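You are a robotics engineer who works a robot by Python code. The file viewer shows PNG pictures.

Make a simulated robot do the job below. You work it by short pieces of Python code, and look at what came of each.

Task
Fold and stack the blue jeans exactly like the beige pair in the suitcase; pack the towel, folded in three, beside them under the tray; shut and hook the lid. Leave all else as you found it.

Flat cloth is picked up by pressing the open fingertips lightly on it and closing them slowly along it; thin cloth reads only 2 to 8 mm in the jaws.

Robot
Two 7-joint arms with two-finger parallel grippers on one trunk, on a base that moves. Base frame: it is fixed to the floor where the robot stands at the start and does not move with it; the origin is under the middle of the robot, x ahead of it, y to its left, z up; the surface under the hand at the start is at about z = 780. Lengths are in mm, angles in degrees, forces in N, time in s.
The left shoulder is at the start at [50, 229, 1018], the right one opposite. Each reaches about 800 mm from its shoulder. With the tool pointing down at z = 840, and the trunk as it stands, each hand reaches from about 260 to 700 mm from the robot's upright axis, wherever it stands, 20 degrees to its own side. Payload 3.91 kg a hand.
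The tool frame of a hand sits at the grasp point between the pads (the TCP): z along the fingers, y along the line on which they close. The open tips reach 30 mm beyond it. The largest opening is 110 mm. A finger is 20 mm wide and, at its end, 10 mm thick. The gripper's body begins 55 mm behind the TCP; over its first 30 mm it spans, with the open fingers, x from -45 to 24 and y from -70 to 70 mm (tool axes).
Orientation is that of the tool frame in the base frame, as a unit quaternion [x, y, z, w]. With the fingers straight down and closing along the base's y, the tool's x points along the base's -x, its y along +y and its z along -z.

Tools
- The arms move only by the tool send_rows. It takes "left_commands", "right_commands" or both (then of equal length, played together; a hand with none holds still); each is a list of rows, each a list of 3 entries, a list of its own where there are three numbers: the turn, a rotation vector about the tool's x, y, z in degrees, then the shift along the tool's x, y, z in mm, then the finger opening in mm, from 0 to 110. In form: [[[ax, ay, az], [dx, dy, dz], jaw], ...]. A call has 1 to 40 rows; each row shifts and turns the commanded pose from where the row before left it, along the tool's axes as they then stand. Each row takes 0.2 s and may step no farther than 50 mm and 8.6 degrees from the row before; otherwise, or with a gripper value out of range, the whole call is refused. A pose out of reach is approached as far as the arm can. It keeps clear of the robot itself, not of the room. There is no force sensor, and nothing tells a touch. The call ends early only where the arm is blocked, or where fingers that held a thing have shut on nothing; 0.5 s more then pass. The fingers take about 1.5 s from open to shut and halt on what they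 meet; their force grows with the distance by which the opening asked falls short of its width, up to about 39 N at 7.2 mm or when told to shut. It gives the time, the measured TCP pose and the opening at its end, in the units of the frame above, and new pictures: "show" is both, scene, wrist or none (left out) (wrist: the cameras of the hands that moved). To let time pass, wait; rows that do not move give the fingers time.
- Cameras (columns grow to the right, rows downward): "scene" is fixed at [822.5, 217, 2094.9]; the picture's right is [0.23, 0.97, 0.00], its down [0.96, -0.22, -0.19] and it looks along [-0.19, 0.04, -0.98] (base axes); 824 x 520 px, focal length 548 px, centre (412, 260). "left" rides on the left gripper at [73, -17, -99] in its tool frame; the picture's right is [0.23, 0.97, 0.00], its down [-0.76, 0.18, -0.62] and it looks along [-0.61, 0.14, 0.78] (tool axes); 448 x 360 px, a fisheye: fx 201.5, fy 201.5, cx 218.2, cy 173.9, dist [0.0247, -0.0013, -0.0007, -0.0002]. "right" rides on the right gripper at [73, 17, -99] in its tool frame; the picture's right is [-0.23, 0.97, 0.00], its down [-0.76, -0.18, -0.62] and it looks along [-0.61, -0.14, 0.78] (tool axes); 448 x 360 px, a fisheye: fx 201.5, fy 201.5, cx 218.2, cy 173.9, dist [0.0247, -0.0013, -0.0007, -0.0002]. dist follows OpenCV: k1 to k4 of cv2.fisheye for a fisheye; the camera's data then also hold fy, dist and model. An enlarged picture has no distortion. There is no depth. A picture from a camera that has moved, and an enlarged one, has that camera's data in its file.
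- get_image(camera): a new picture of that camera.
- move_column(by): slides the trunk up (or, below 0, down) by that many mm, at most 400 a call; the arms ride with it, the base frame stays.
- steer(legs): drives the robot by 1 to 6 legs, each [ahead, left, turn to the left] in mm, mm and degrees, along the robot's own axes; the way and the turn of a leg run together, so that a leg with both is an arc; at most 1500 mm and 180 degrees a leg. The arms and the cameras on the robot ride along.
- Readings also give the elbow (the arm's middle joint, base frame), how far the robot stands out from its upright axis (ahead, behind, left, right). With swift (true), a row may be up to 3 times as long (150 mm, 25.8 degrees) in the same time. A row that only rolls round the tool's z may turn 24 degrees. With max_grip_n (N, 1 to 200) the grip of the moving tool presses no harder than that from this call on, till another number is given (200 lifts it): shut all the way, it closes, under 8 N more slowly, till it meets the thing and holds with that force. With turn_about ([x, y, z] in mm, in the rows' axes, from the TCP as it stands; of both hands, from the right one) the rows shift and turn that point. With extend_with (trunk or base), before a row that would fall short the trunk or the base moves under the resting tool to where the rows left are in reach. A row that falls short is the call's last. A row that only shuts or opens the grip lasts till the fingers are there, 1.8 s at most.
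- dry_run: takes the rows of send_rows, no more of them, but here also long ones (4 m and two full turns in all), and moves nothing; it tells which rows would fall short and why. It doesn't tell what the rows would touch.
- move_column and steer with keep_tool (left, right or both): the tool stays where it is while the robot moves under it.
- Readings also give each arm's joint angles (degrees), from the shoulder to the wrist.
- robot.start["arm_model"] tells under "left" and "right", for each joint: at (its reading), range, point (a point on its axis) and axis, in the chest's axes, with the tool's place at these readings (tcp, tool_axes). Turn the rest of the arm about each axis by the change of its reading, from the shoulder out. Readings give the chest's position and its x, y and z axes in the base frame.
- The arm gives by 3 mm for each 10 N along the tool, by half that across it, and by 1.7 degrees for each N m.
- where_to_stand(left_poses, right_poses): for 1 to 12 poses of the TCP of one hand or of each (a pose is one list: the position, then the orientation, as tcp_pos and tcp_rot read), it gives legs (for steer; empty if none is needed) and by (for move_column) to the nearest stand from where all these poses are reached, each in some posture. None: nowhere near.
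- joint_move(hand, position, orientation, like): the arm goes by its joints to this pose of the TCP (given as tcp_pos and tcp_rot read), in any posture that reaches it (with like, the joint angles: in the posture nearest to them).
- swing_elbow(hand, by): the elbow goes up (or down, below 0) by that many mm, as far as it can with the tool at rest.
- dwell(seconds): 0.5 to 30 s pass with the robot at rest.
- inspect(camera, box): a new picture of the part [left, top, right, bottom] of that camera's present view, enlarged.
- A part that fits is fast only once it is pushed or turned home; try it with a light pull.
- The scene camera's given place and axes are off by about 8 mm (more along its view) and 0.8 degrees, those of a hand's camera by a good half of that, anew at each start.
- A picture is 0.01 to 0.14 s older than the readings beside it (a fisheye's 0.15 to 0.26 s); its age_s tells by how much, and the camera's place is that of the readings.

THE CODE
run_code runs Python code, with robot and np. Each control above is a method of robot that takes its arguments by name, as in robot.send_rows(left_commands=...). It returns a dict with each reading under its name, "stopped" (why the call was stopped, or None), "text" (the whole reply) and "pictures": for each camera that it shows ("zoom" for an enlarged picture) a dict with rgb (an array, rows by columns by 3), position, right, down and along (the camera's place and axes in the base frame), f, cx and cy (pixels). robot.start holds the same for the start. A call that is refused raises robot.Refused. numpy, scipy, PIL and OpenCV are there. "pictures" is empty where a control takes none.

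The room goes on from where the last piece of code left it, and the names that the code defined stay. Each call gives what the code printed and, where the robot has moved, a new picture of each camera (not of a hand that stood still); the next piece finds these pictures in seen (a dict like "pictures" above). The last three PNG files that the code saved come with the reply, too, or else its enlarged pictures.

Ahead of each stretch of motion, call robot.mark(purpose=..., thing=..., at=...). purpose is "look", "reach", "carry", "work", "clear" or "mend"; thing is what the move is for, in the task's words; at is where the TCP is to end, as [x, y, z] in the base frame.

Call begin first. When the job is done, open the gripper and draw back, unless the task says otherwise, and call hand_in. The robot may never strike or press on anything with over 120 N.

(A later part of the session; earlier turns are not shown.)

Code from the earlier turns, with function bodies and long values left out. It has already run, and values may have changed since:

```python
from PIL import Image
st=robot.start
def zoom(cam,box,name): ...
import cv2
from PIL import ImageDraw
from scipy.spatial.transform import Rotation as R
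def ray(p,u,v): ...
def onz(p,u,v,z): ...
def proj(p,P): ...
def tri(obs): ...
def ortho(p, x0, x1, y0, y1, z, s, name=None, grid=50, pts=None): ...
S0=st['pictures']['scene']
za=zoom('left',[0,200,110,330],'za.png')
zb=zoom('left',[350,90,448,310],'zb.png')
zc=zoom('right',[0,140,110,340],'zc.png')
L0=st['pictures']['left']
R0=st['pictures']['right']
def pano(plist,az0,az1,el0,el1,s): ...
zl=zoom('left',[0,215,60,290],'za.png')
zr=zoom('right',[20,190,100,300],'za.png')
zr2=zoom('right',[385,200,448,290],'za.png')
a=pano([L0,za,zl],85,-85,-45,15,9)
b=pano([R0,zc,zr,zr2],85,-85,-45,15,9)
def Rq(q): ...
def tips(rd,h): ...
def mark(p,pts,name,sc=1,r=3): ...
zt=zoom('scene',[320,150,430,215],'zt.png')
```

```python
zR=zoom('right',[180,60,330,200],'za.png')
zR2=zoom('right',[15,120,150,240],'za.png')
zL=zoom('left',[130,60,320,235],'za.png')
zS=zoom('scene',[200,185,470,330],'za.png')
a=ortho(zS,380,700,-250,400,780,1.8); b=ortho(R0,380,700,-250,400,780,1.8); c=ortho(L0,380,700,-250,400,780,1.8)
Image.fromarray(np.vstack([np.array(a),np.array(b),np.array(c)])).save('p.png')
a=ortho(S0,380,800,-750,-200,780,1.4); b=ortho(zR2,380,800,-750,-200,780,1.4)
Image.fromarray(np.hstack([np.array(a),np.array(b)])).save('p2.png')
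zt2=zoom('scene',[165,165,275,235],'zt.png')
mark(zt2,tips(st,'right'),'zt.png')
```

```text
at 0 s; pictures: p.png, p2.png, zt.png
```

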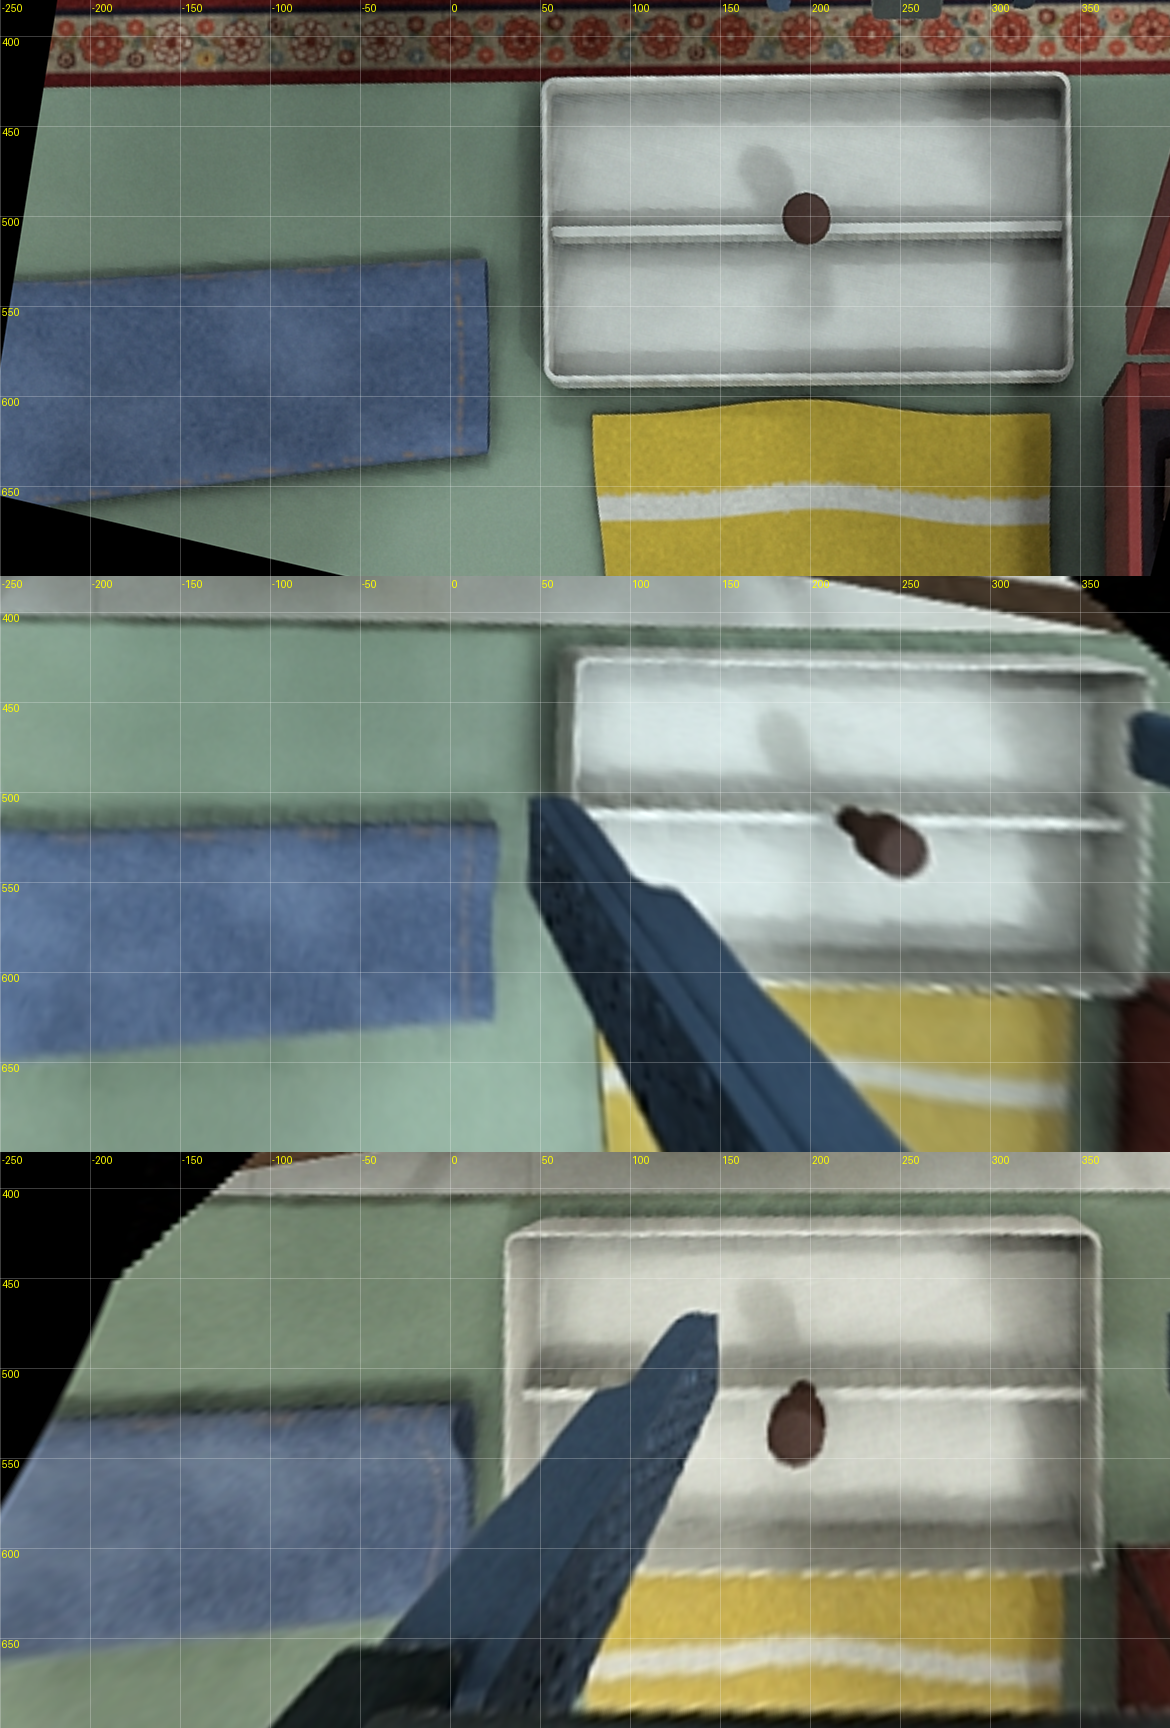

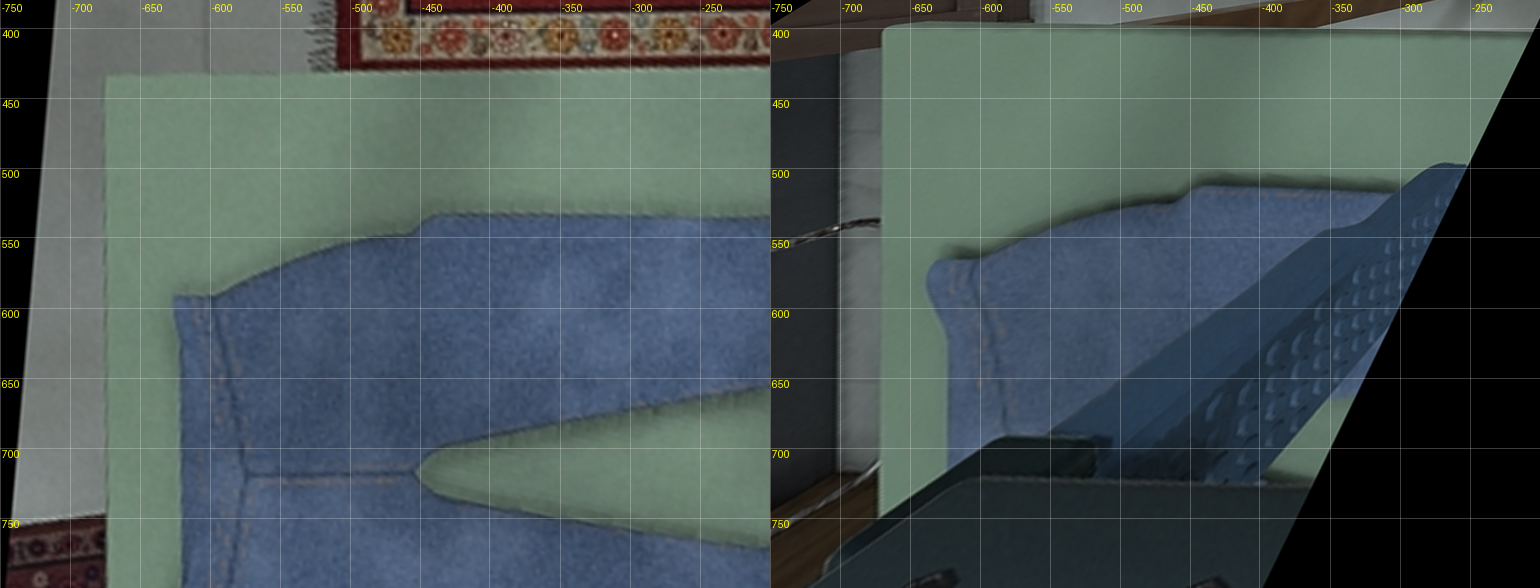

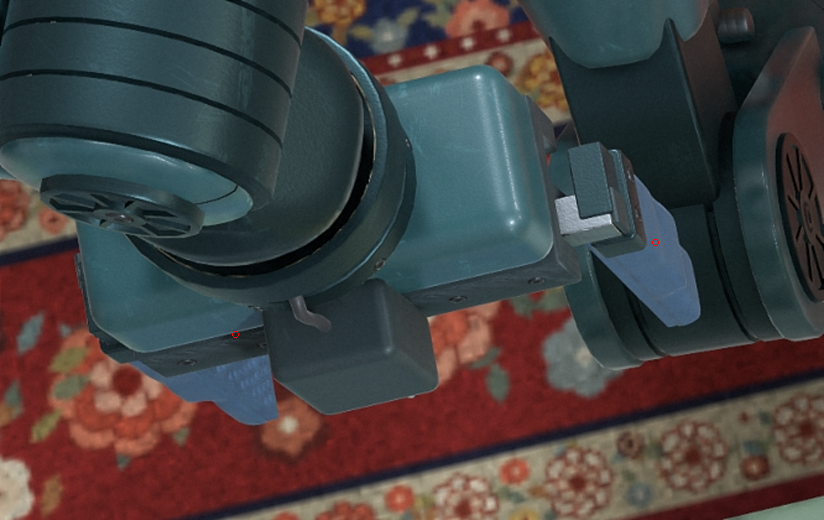

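```python
from scipy.spatial.transform import Slerp
RD=[st]
def last(): return RD[-1]
def pose(h,rd=None):
    rd=rd or last(); return np.array(rd[h+'_tcp_pos'],float),Rq(rd[h+'_tcp_rot'])
CMD={h:[*pose(h),110.] for h in('left','right')}
def resync(*hs):
    for h in hs or ('left','right'): CMD[h][0],CMD[h][1]=pose(h)
def Rz(a): return R.from_euler('z',a,degrees=True).as_matrix()
def Ry(a): return R.from_euler('y',a,degrees=True).as_matrix()
def Rx(a): return R.from_euler('x',a,degrees=True).as_matrix()
DOWN=np.diag([-1.,1,-1])
def ang(A,B): return np.degrees(R.from_matrix(A.T@B).magnitude())
def W(p,M,j): return [np.array(p,float),np.array(M,float),float(j)]
def seg(a,b,n,ease=False):
    rv=R.from_matrix(a[1].T@b[1]).as_rotvec(); out=[]
    for i in range(1,n+1):
        t=i/n
        if ease: t=0.5*t+0.5*(3*t*t-2*t**3)
        out.append([a[0]+(b[0]-a[0])*t,a[1]@R.from_rotvec(rv*t).as_matrix(),a[2]+(b[2]-a[2])*t])
    return out
def nrows(a,b,v=35,w=7.5):
    return max(1,int(np.ceil(max(np.linalg.norm(b[0]-a[0])/v,ang(a[1],b[1])/w))))
def path(a,wps,v=35,w=7.5):
    out=[]
    for b in wps:
        out+=seg(a,b,nrows(a,b,v,w)); a=b
    return out
def torows(a,ps):
    rows=[]
    for b in ps:
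        rows.append([np.degrees(R.from_matrix(a[1].T@b[1]).as_rotvec()).round(4).tolist(),(a[1].T@(b[0]-a[0])).round(3).tolist(),float(np.clip(round(b[2],2),0,110))]); a=b
    return rows
def brief(r,hs=('left','right')):
    print('t',r.get('time'),'stopped',r.get('stopped'),'base',r.get('robot x, y, heading'),'chest',r.get('chest position'))
    for h in hs:
        P,M=pose(h,r)
        print(h,P,'err',(P-CMD[h][0]).round(1),'aerr',round(ang(M,CMD[h][1]),1),'jaw',r[h+'_gripper_width'],'elb',r[h+'_elbow'],'q',r[h+'_joint angles'])
def pad(L,Rr):
    if L is not None and Rr is not None:
        n=max(len(L),len(Rr)); L=L+[L[-1]]*(n-len(L)); Rr=Rr+[Rr[-1]]*(n-len(Rr))
    return L,Rr
def dry(L=None,Rr=None):
    L,Rr=pad(L,Rr);kw={}
    if L is not None: kw['left_commands']=torows(CMD['left'],L)
    if Rr is not None: kw['right_commands']=torows(CMD['right'],Rr)
    r=robot.dry_run(**kw); print(r['text']); return r
def play(L=None,Rr=None,quiet=False,**k):
    L,Rr=pad(L,Rr); n=len(L if L is not None else Rr)
    for i in range(0,n,40):
        kw=dict(k)
        if L is not None: kw['left_commands']=torows(CMD['left'],L[i:i+40])
        if Rr is not None: kw['right_commands']=torows(CMD['right'],Rr[i:i+40])
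        r=robot.send_rows(**kw); RD.append(r)
        if L is not None: CMD['left']=list(L[i:i+40][-1])
        if Rr is not None: CMD['right']=list(Rr[i:i+40][-1])
        if r['stopped']:
            print('STOPPED',r['text']); break
    if not quiet: brief(r,[h for h,x in(('left',L),('right',Rr)) if x is not None])
    return r
AM=st['arm_model']
def fk(h,q):
    m=AM[h];Rm=np.eye(3);t=np.zeros(3);pts=[]
    for i in range(7):
        p=np.array(m['point'][i]);a=np.array(m['axis'][i]);a=a/np.linalg.norm(a)
        pts.append(Rm@p+t)
        Ri=R.from_rotvec(a*np.radians(q[i]-m['at'][i])).as_matrix()
        t=t+Rm@(p-Ri@p);Rm=Rm@Ri
    return Rm@np.array(m['tcp'])+t,Rm@np.array(m['tool_axes']).T,np.array(pts)
from scipy.optimize import least_squares
def ik(h,P,M,q0,base=(0,0,0),cz=1018.3):
    B=Rz(base[2]);Pc=B.T@(np.array(P)-[base[0],base[1],cz]);Mc=B.T@M
    rg=np.array(AM[h]['range']);q0=np.clip(np.array(q0,float),rg[:,0]+1.01,rg[:,1]-1.01)
    def f(q):
        p,m,_=fk(h,q)
        return np.r_[p-Pc,200*R.from_matrix(m.T@Mc).as_rotvec(),0.02*(q-q0)]
    s=least_squares(f,q0,bounds=(rg[:,0]+1,rg[:,1]-1))
    pts=fk(h,s.x)[2]@B.T+[base[0],base[1],cz]
    return s.x,np.linalg.norm(s.fun[:6]),pts
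L=path(CMD['left'],[W([310,230,1010],DOWN,60)]);Rr=seg(CMD['right'],W([310,-200,1010],DOWN,60),len(L))
r=dry(L,Rr);print(r.keys())
for h,y in(('left',-540),('right',-30)):
  for yaw in(90,270):
    q=AM[h]['at'];o=[]
    for a in np.linspace(180,yaw,5):
        q,e,pts=ik(h,[535,y,815],Rz(a)@DOWN,q,(1165,-290,180))
    print(h,yaw,q.round(),round(e,1),pts[3].round())
    for x,z in((620,900),(710,990),(800,900),(880,830)):
        q,e,pts=ik(h,[x,y,z],Rz(yaw)@DOWN,q,(1165,-290,180))
        print('   ',x,q.round(),round(e,1),pts[3].round())
```

```text
every row is in reach
dict_keys(['stopped', 'text', 'every row is in reach', 'pictures'])
left 90 [  92.   23. -100.   44.   98.  -85.  -70.] 0.0 [ 823. -624. 1026.]
    620 [103.  40. -98.  78. 100. -93. -53.] 0.0 [ 871. -704. 1072.]
    710 [ 114.   50.  -94.   96.  107. -103.  -42.] 0.0 [ 919. -743. 1106.]
    800 [109.  64. -97. 124. 102. -94. -30.] 0.0 [ 968. -788. 1066.]
    880 [ 102.   73. -103.  142.   91.  -87.  -22.] 0.0 [1010. -811. 1037.]
left 270 [  94.   23. -105.   44.  103.  -83.  110.] 0.0 [ 823. -622. 1035.]
    620 [ 107.   40. -104.   78.  103.  -90.  126.] 0.0 [ 873. -702. 1086.]
    710 [ 119.   50. -100.   96.  110. -100.  137.] 0.0 [ 924. -742. 1120.]
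    800 [ 115.   63. -104.  124.  104.  -91.  149.] 0.0 [ 971. -787. 1080.]
    880 [ 109.   73. -110.  142.   92.  -85.  158.] 0.0 [1010. -810. 1047.]
right 90 [  96.   23. -111.   44.  -72.   81.  -72.] 0.0 [ 824.   44. 1043.]
    620 [ 111.   40. -111.   77.  -73.   87.  -56.] 0.0 [ 879.  123. 1101.]
    710 [ 124.   50. -107.   96.  -68.   97.  -46.] 0.0 [ 935.  164. 1134.]
    800 [ 121.   64. -111.  123.  -75.   89.  -33.] 0.0 [ 981.  210. 1091.]
    880 [ 116.   75. -117.  142.  -88.   83.  -24.] 0.0 [1021.  233. 1054.]
right 270 [ 117.   29. -146.   96. -113.   38. -171.] 147.1 [ 861.   79. 1131.]
    620 [ 135.   33. -146.  114. -102.   49. -171.] 143.9 [ 913.   98. 1193.]
    710 [  97.   47.  -68.  115.  -82.  114. -171.] 136.7 [ 894.  155. 1052.]
    800 [  83.   53.  -66.  134.  -85.  114. -171.] 97.2 [ 915.  176. 1003.]
    880 [ 135.   41. -146.  143.  -93.   61. -171.] 70.6 [ 933.  135. 1176.]
at 0 s; pictures: scene
```

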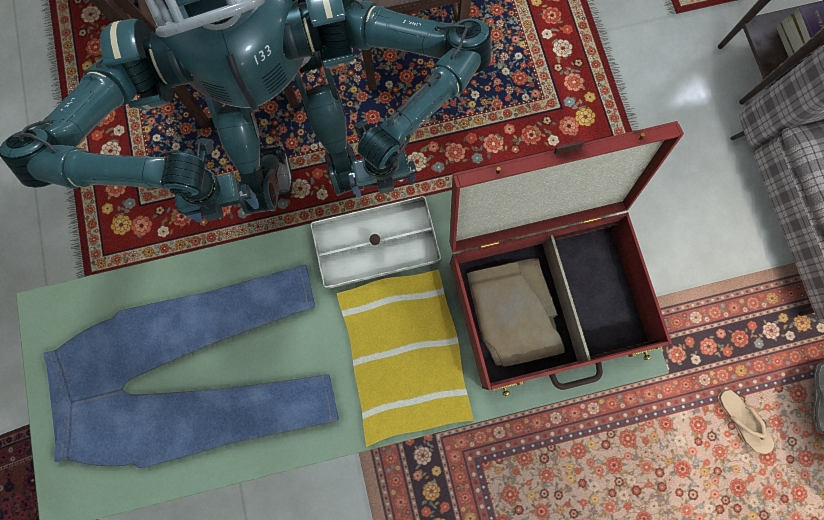

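```python
robot.mark(purpose='reach',thing='blue jeans, from the front side of the suitcase',at=[855,-70,1010])
Rr=path(CMD['right'],[W([310,-210,1010],DOWN,110)]);L=seg(CMD['left'],W([310,230,1010],DOWN,110),len(Rr))
r=play(L,Rr); print(r['stands out'])
r=robot.steer(legs=[[45,650,0],[0,942,-90]]);RD.append(r);print(r['text'])
```

```text
t 1.6 stopped None base [-2.2, -1.4, -0.1] chest [0.0, 0.1, 1018.4]
left [ 309.7  230.2 1010. ] err [-0.3  0.2  0. ] aerr 0.3 jaw 109.9 elb [188.1, 491.0, 1112.1] q [123.9, 61.3, -88.7, 125.2, 121.8, -105.0, 68.6]
right [ 309.4 -210.  1010.2] err [-0.6  0.   0.2] aerr 0.4 jaw 109.9 elb [197.9, -480.0, 1125.9] q [126.1, 57.5, -91.0, 125.2, -57.0, 102.2, -109.1]
[360.0, 300.0, 550.0, 540.0]
time: 16.1
left_tcp_pos: [872.4, 953.6, 1009.5]
left_tcp_rot: [0.706, 0.708, -0.001, 0.001]
left_gripper_width: 109.9
left_joint angles: [123.8, 61.2, -88.7, 125.2, 121.8, -105.0, 68.5]
left_elbow: [1133.0, 1076.1, 1112.2]
right_tcp_pos: [432.2, 953.0, 1009.9]
right_tcp_rot: [0.705, 0.709, -0.002, 0.001]
right_gripper_width: 109.9
right_joint angles: [126.0, 57.4, -91.1, 125.1, -57.0, 102.2, -109.1]
right_elbow: [162.9, 1063.1, 1125.8]
trunk travel left (down, up): [-238.0, 265.0]
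robot x, y, heading: [644.9, 1263.5, -89.9]
stands out: [360.0, 300.0, 550.0, 540.0]
chest position: [641.4, 1262.9, 1018.5]
chest axes: [[0.0022, -1.0, 0.0], [1.0, 0.0022, 0.0003], [-0.0003, 0.0, 1.0]]
cut short: leg 2
at 16 s; pictures: scene, right, left
```

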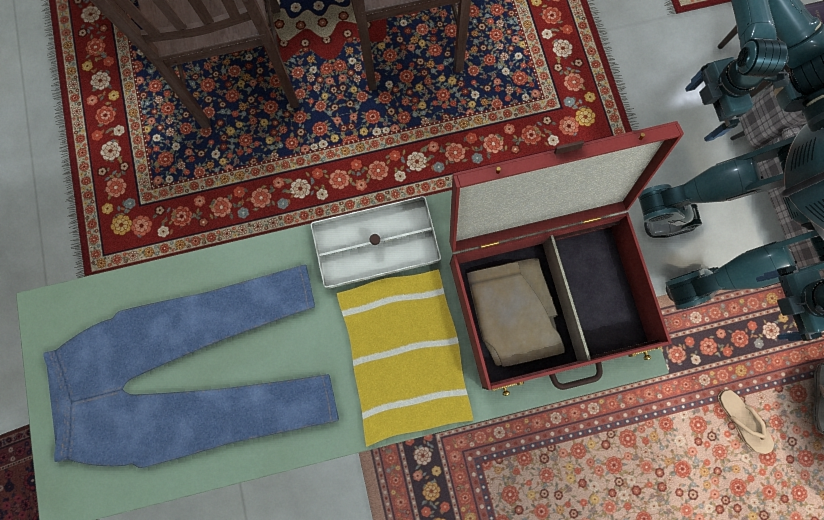

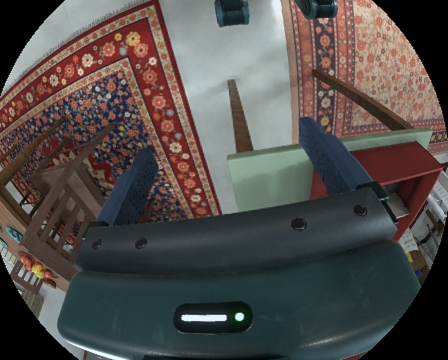

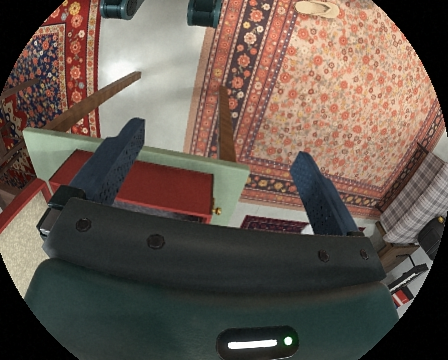

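```python
print({k:v for k,v in r.items() if k not in('pictures','text')})
L1=seen['left'];R1=seen['right'];S1=seen['scene']
ortho(L1,200,2600,-1200,1700,0,0.4,'p.png',grid=200)
zs1=zoom('scene',[620,0,824,350],'za.png')
zl1=zoom('left',[330,100,448,330],'zb.png')
```

```text
{'stopped': None, 'time': 16.1, 'left_tcp_pos': [872.4, 953.6, 1009.5], 'left_tcp_rot': [0.706, 0.708, -0.001, 0.001], 'left_gripper_width': 109.9, 'left_joint angles': [123.8, 61.2, -88.7, 125.2, 121.8, -105.0, 68.5], 'left_elbow': [1133.0, 1076.1, 1112.2], 'right_tcp_pos': [432.2, 953.0, 1009.9], 'right_tcp_rot': [0.705, 0.709, -0.002, 0.001], 'right_gripper_width': 109.9, 'right_joint angles': [126.0, 57.4, -91.1, 125.1, -57.0, 102.2, -109.1], 'right_elbow': [162.9, 1063.1, 1125.8], 'trunk travel left (down, up)': [-238.0, 265.0], 'robot x, y, heading': [644.9, 1263.5, -89.9], 'stands out': [360.0, 300.0, 550.0, 540.0], 'chest position': [641.4, 1262.9, 1018.5], 'chest axes': [[0.0022, -1.0, 0.0], [1.0, 0.0022, 0.0003], [-0.0003, 0.0, 1.0]], 'cut short': 'leg 2'}
at 16 s; pictures: p.png, za.png, zb.png
```

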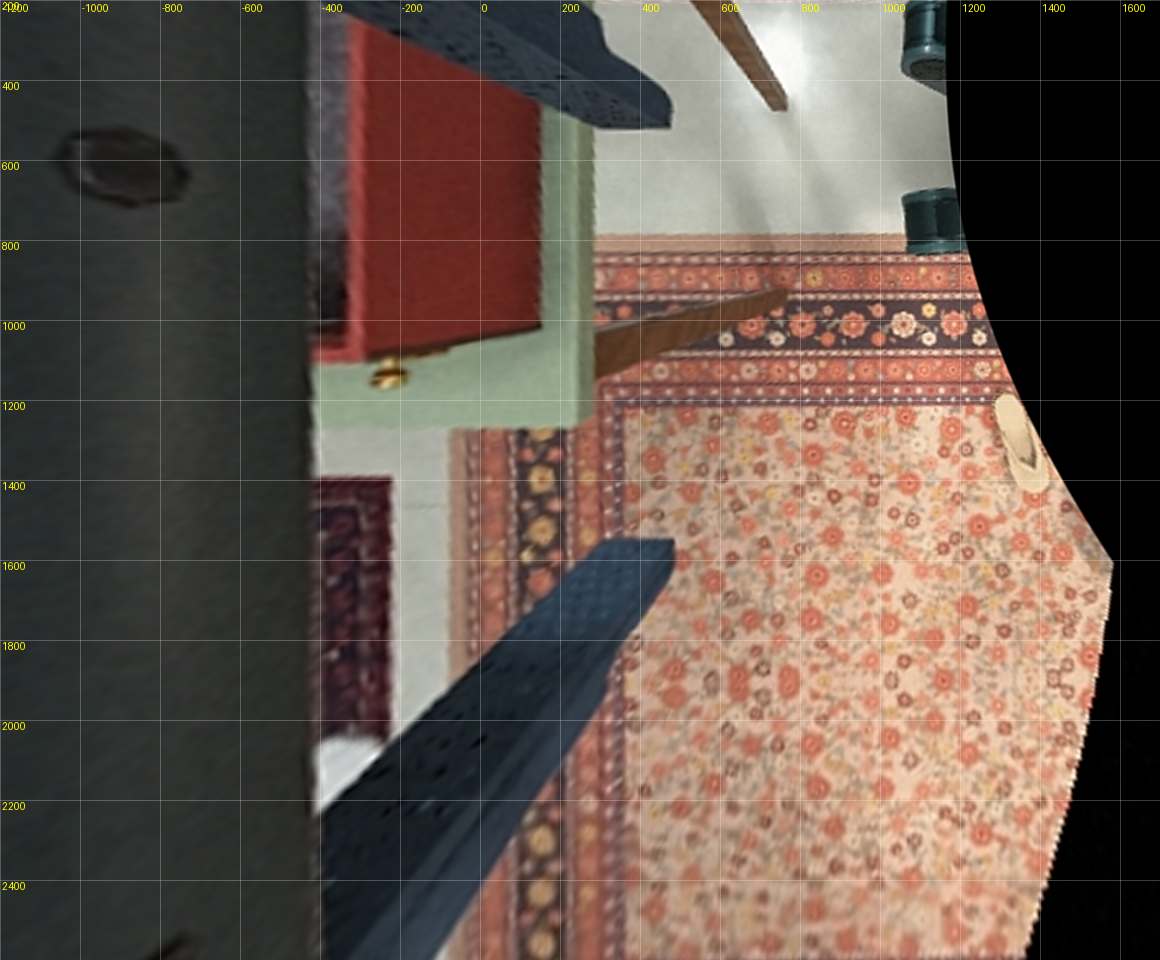

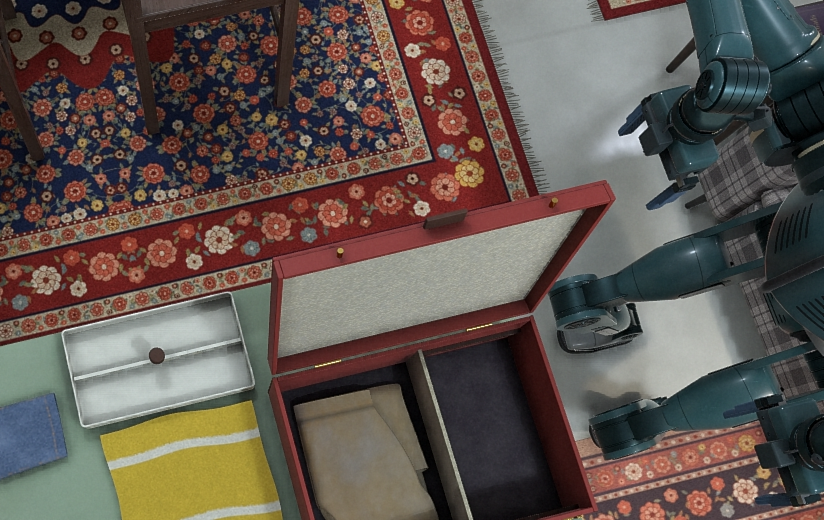

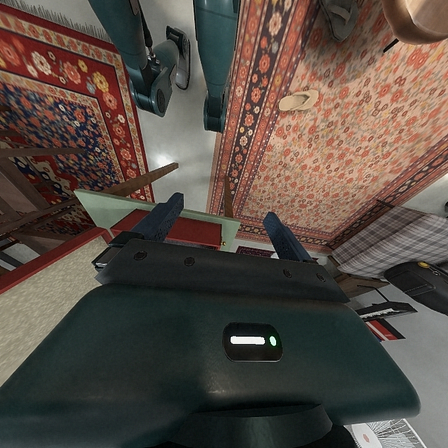

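```python
side=[zoom('left',[185,160,265,235],'za.png'),zoom('right',[330,120,448,240],'zb.png'),zoom('left',[20,130,120,240],'zc.png')]
r=robot.steer(legs=[[0,935,-90]]);RD.append(r);print(r['text'])
```

```text
time: 23.9
left_tcp_pos: [997.9, 762.6, 1009.7]
left_tcp_rot: [0.891, 0.455, -0.002, 0.001]
left_gripper_width: 109.9
left_joint angles: [123.8, 61.2, -88.7, 125.2, 121.8, -105.0, 68.5]
left_elbow: [1279.9, 708.0, 1112.0]
right_tcp_pos: [641.7, 1021.8, 1010.0]
right_tcp_rot: [0.89, 0.456, -0.002, 0.0]
right_gripper_width: 109.9
right_joint angles: [126.0, 57.4, -91.1, 125.1, -57.0, 102.2, -109.1]
right_elbow: [489.1, 1270.1, 1125.9]
trunk travel left (down, up): [-238.0, 265.0]
robot x, y, heading: [993.3, 1148.4, -125.8]
stands out: [360.0, 300.0, 550.0, 540.0]
chest position: [993.5, 1149.1, 1018.4]
chest axes: [[-0.5872, -0.8094, 0.0], [0.8094, -0.5872, 0.0], [0.0, 0.0, 1.0]]
stopped in leg 1: the robot was blocked (the scanner: something stands in the base's way); the commanded pose is now the measured one
at 24 s; pictures: scene, right, left, za.png, zb.png, zc.png
```

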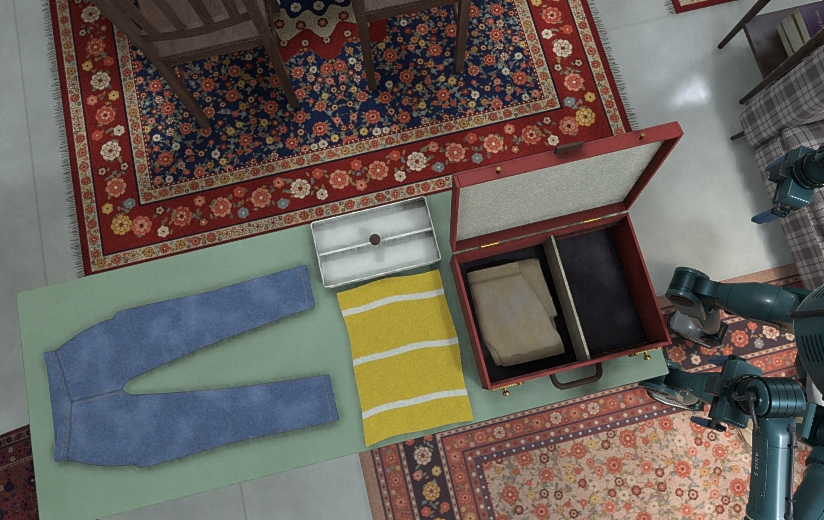

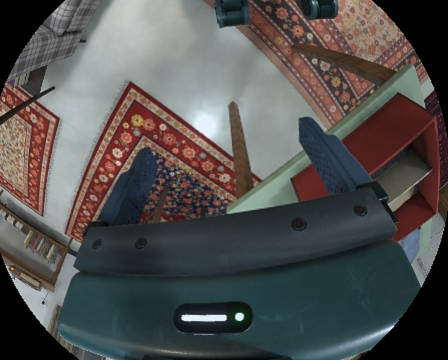

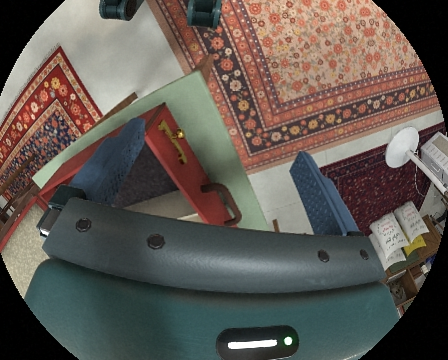

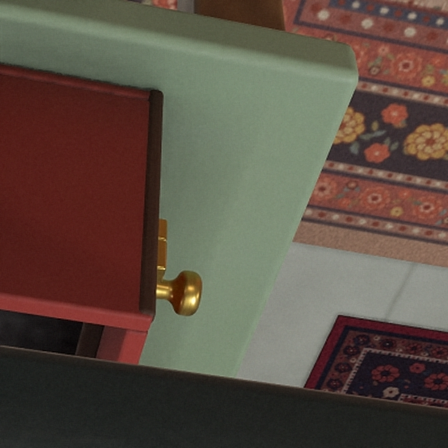

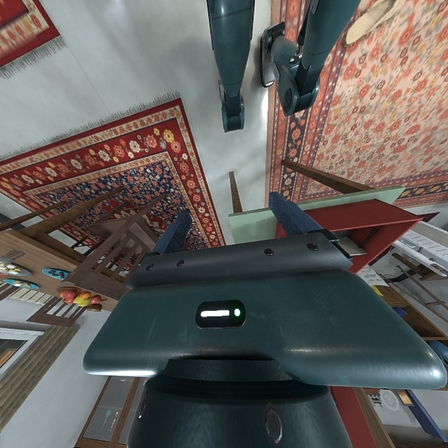

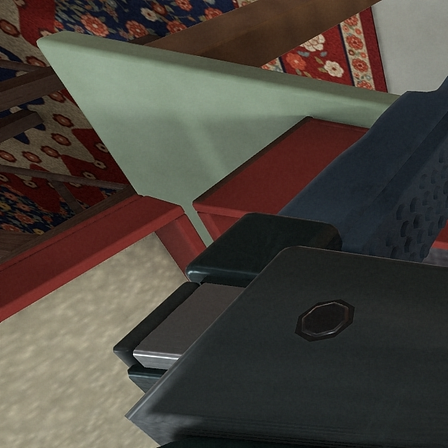

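```python
L2=seen['left'];R2=seen['right']
w1=zoom('left',[330,100,448,330],'za.png'); w2=zoom('right',[330,120,448,240],'za.png')
a=ortho(w1,600,1700,500,1800,0,0.7,grid=100,pts=[(993,1148)]);b=ortho(w2,600,1700,500,1800,0,0.7,grid=100,pts=[(993,1148)])
Image.fromarray(np.hstack([np.array(a),np.array(b)])).save('p.png')
zs=zoom('scene',[640,250,824,480],'zb.png')
hk=zoom('left',[140,95,220,175],'zc.png')
```

```text
at 24 s; pictures: p.png, zb.png, zc.png
```

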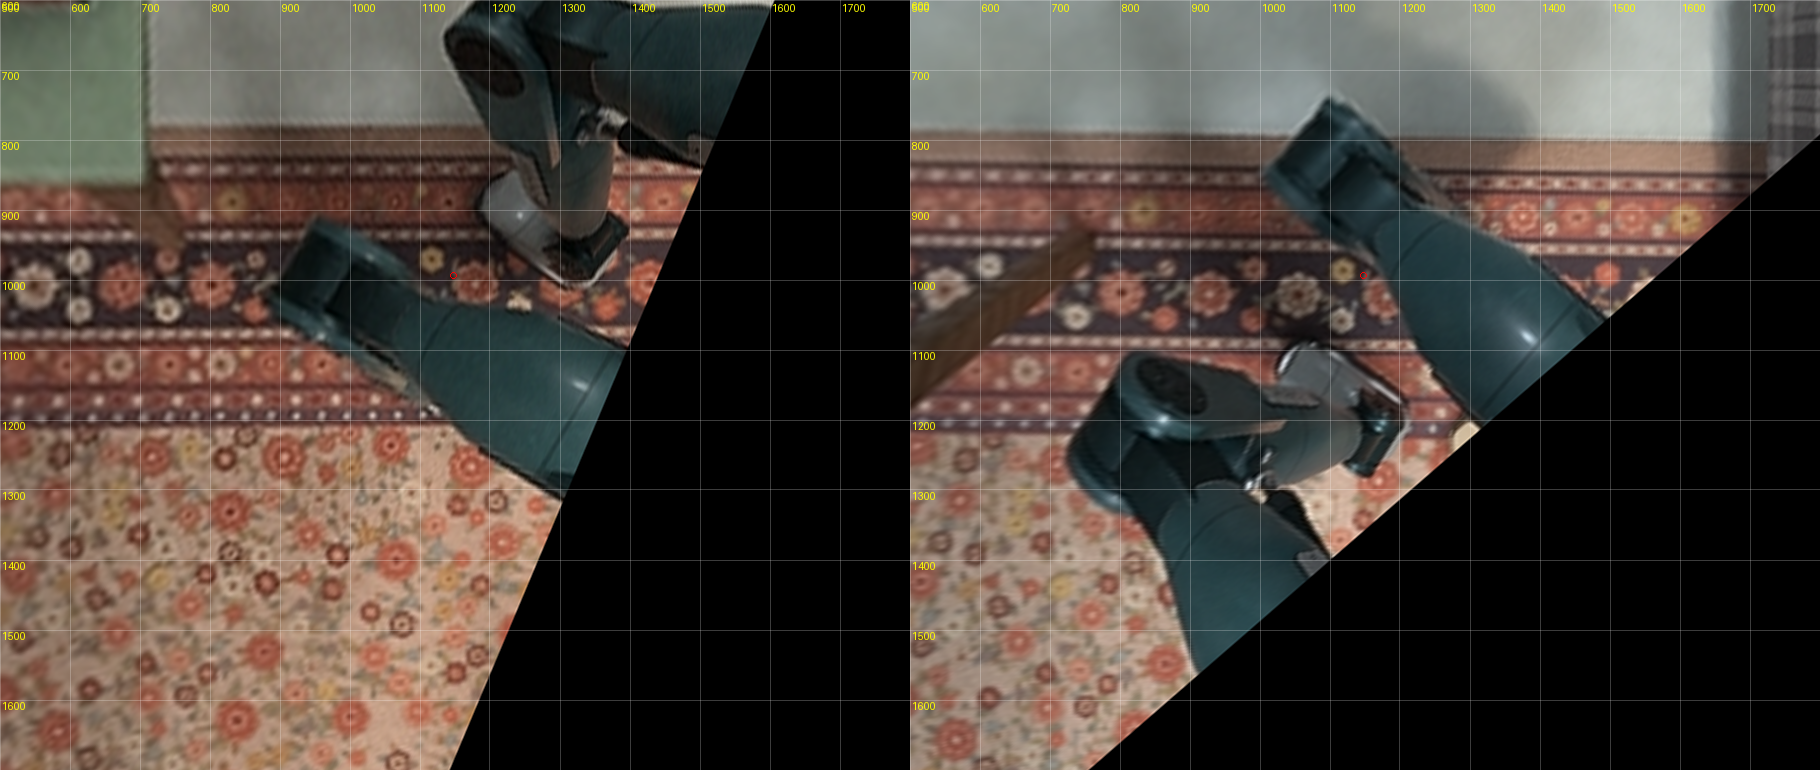

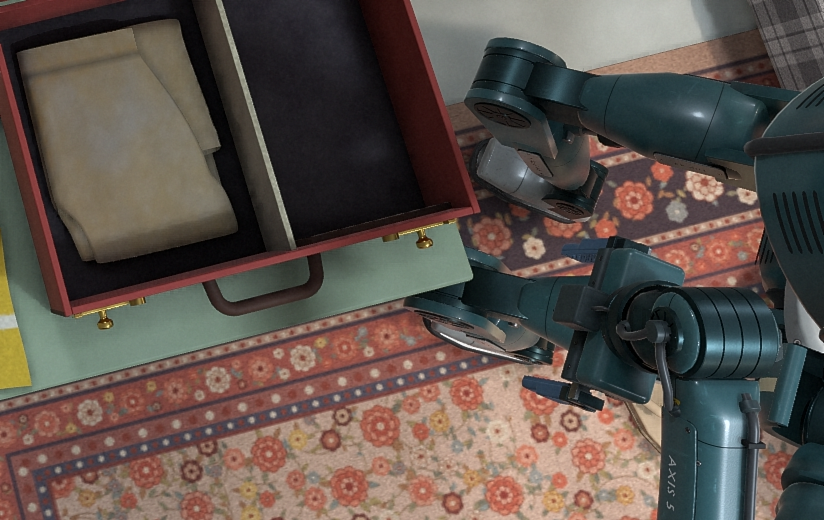

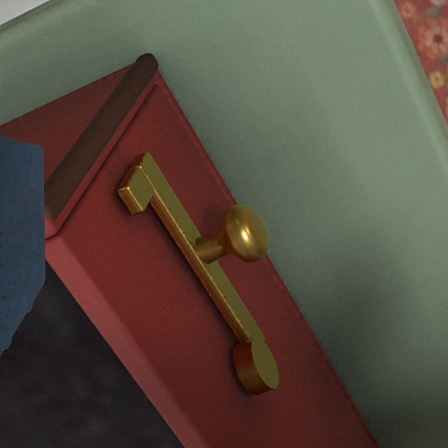

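```python
def leg(a,b):
    th=np.radians((b[2]-a[2]+180)%360-180); d=Rz(a[2])[:2,:2].T@(np.array(b[:2],float)-a[:2])
    if abs(th)<1e-6: v=d
    else:
        V=np.array([[np.sin(th),-(1-np.cos(th))],[1-np.cos(th),np.sin(th)]])/th; v=np.linalg.solve(V,d)
    return [round(float(v[0]),1),round(float(v[1]),1),round(float(np.degrees(th)),2)]
def legs(*ps):
    a=np.array(last()['robot x, y, heading'],float);o=[]
    for b in ps: o.append(leg(a,b));a=np.array(b,float)
    return o
lg=legs((1065,1025,-125.8),(1255,720,-180));print(lg)
a=np.array(last()['robot x, y, heading'],float)
for l in lg:
    for i in range(40):
        a[2]+=l[2]/80;a[:2]+=Rz(a[2])[:2,:2]@np.array(l[:2])/40;a[2]+=l[2]/80
        if i%8==7: print(a.round(),'slipper',round(np.hypot(*(a[:2]-[1195,1280]))),'leg',(Rz(a[2])[:2,:2].T@([940,757]-a[:2])).round())
r=robot.steer(legs=lg);RD.append(r);print(r['text'])
```

```text
[[58.1, 130.3, 0.0], [-31.4, 371.8, -54.2]]
[1008. 1124. -126.] slipper 244 leg [337. 160.]
[1022. 1099. -126.] slipper 250 leg [325. 134.]
[1036. 1074. -126.] slipper 260 leg [314. 108.]
[1051. 1050. -126.] slipper 272 leg [302.  81.]
[1065. 1025. -126.] slipper 286 leg [291.  55.]
[1125.  981. -137.] slipper 307 leg [288.  36.]
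[1176.  926. -147.] slipper 354 leg [290.  16.]
[1215.  863. -158.] slipper 418 leg [295.  -3.]
[1242.  793. -169.] slipper 489 leg [303. -21.]
[1255.  720. -180.] slipper 563 leg [315. -37.]
time: 29.3
left_tcp_pos: [1049.9, 672.8, 1010.0]
left_tcp_rot: [0.891, 0.454, -0.002, 0.001]
left_gripper_width: 109.9
left_joint angles: [123.8, 61.2, -88.7, 125.2, 121.8, -105.0, 68.5]
left_elbow: [1332.1, 618.1, 1112.1]
right_tcp_pos: [694.0, 932.3, 1010.1]
right_tcp_rot: [0.891, 0.455, -0.002, 0.0]
right_gripper_width: 109.9
right_joint angles: [126.0, 57.4, -91.1, 125.1, -57.0, 102.2, -109.1]
right_elbow: [541.0, 1181.2, 1126.0]
trunk travel left (down, up): [-238.0, 265.0]
robot x, y, heading: [1043.0, 1055.2, -125.8]
stands out: [360.0, 300.0, 550.0, 540.0]
chest position: [1046.0, 1059.3, 1018.2]
chest axes: [[-0.5885, -0.8085, 0.0], [0.8085, -0.5885, 0.0], [0.0, 0.0, 1.0]]
stopped in leg 1: the robot was blocked (the scanner: something stands in the base's way); the commanded pose is now the measured one
at 29 s; pictures: scene, right, left
```

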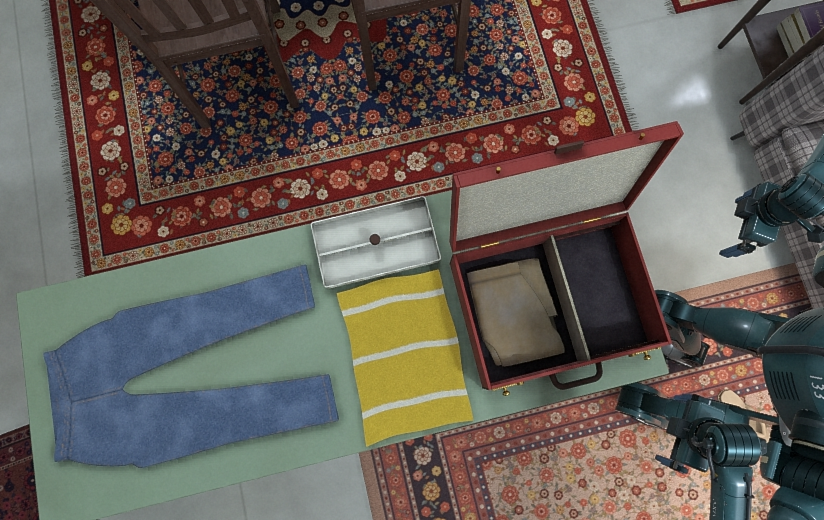

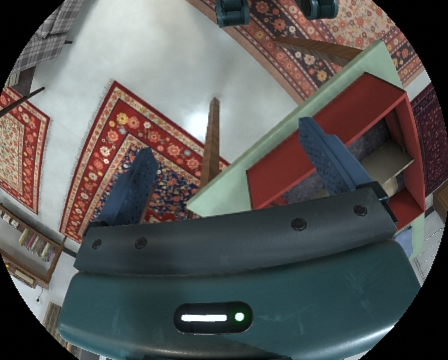

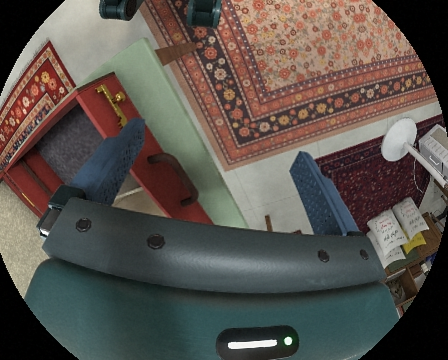

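```python
hk2=zoom('left',[80,70,160,150],'zc.png')
L3=seen['left'];R3=seen['right']
r=robot.steer(legs=[[-20,70,0],[0,425,-54.2]]);RD.append(r);print(r['text'])
```

```text
time: 33.2
left_tcp_pos: [1101.4, 654.3, 1009.6]
left_tcp_rot: [0.891, 0.454, -0.002, 0.001]
left_gripper_width: 109.9
left_joint angles: [123.8, 61.2, -88.7, 125.2, 121.8, -105.0, 68.5]
left_elbow: [1384.1, 599.2, 1111.8]
right_tcp_pos: [745.8, 913.8, 1009.9]
right_tcp_rot: [0.891, 0.455, -0.002, 0.0]
right_gripper_width: 109.9
right_joint angles: [126.0, 57.4, -91.1, 125.1, -57.0, 102.2, -109.1]
right_elbow: [593.1, 1162.1, 1125.9]
trunk travel left (down, up): [-238.0, 265.0]
robot x, y, heading: [1093.2, 1039.6, -126.0]
stands out: [360.0, 300.0, 550.0, 540.0]
chest position: [1097.8, 1040.5, 1018.3]
chest axes: [[-0.5884, -0.8085, 0.0], [0.8085, -0.5884, 0.0], [0.0, 0.0, 1.0]]
stopped in leg 1: the robot was blocked (the scanner: something stands in the base's way); the commanded pose is now the measured one
at 33 s; pictures: scene, right, left, zc.png
```

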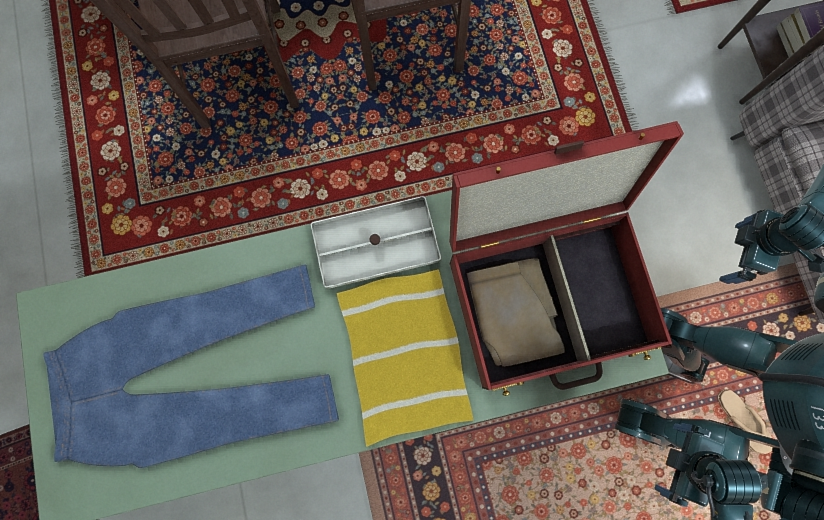

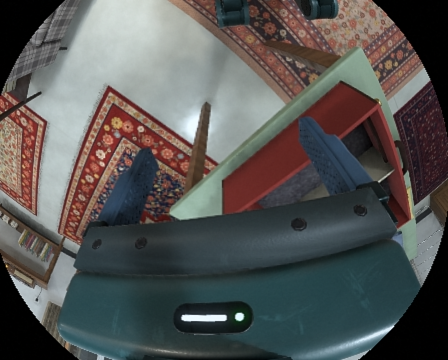

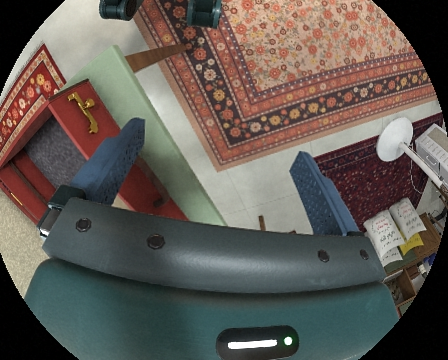

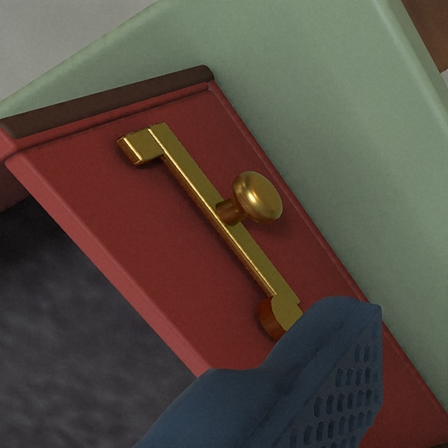

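```python
L4=seen['left'];R4=seen['right']
hk3=zoom('left',[55,75,125,145],'zc.png')
l2=leg((1217,952,-126),(1290,600,-180));print(l2)
r=robot.steer(legs=[[0,150,0],l2]);RD.append(r);print(r['text'])
```

```text
[98.4, 360.0, -54.0]
time: 38.6
left_tcp_pos: [977.8, 368.3, 1009.7]
left_tcp_rot: [1.0, -0.007, -0.002, 0.0]
left_gripper_width: 109.9
left_joint angles: [123.8, 61.2, -88.7, 125.2, 121.8, -105.0, 68.5]
left_elbow: [1095.0, 106.0, 1112.0]
right_tcp_pos: [985.0, 808.8, 1010.0]
right_tcp_rot: [1.0, -0.006, -0.002, -0.001]
right_gripper_width: 109.9
right_joint angles: [126.0, 57.4, -91.1, 125.1, -57.0, 102.2, -109.1]
right_elbow: [1100.0, 1075.9, 1126.1]
trunk travel left (down, up): [-238.0, 265.0]
robot x, y, heading: [1290.4, 595.1, 179.4]
stands out: [360.0, 300.0, 550.0, 540.0]
chest position: [1291.2, 593.9, 1018.5]
chest axes: [[-0.9999, 0.0158, 0.0002], [-0.0158, -0.9999, 0.0001], [0.0002, 0.0001, 1.0]]
at 39 s; pictures: scene, right, left, zc.png
```

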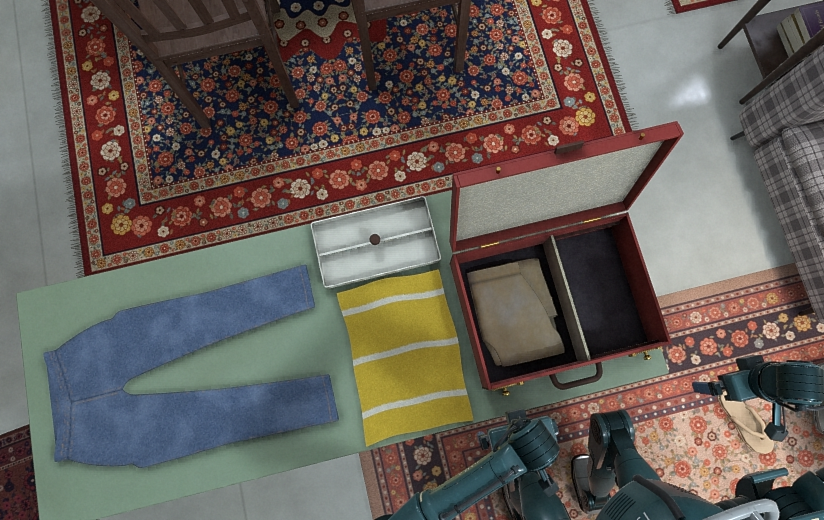

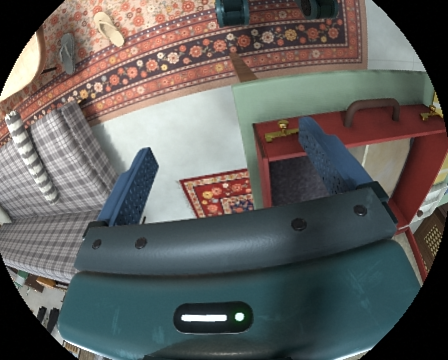

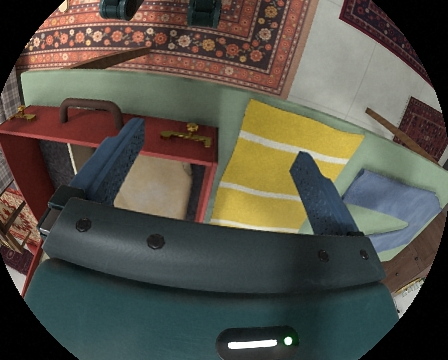

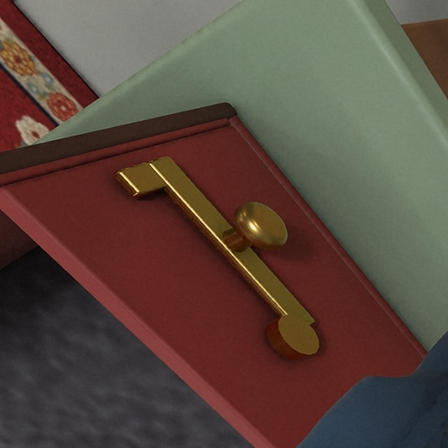

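```python
rd5=last();L5=seen['left'];R5=seen['right'];S5=seen['scene']
def save(p,name,sc=2,gain=1.0,gam=1.0):
    a=np.clip((p['rgb']/255.)**gam*gain,0,1)*255
    Image.fromarray(a.astype(np.uint8)).resize((int(a.shape[1]*sc),int(a.shape[0]*sc)),Image.LANCZOS).save(name)
def zz(cam,box): return robot.inspect(camera=cam,box=box)['pictures']['zoom']
l5a=zz('left',[145,100,235,190]); l5b=zz('left',[100,140,220,235]); l5c=zz('left',[205,85,385,240]); l5d=zz('left',[0,85,110,175])
r5a=zz('right',[225,70,325,170]); r5b=zz('right',[335,80,448,215])
s5a=zz('scene',[460,395,570,470]); s5b=zz('scene',[685,345,795,445])
def sheet(ps,name,cols=2,sc=2,gain=1.2):
    ims=[cv2.resize(np.clip(p['rgb']*gain,0,255).astype(np.uint8),None,fx=sc,fy=sc,interpolation=cv2.INTER_CUBIC) for p in ps]
    while len(ims)%cols: ims.append(ims[0]*0)
    Image.fromarray(np.vstack([np.hstack(ims[i:i+cols]) for i in range(0,len(ims),cols)])).save(name)
sheet([l5a,l5b],'a.png'); sheet([r5a,r5b],'b.png'); sheet([l5c,l5d],'c.png')
```

```text
at 39 s; pictures: a.png, b.png, c.png
```

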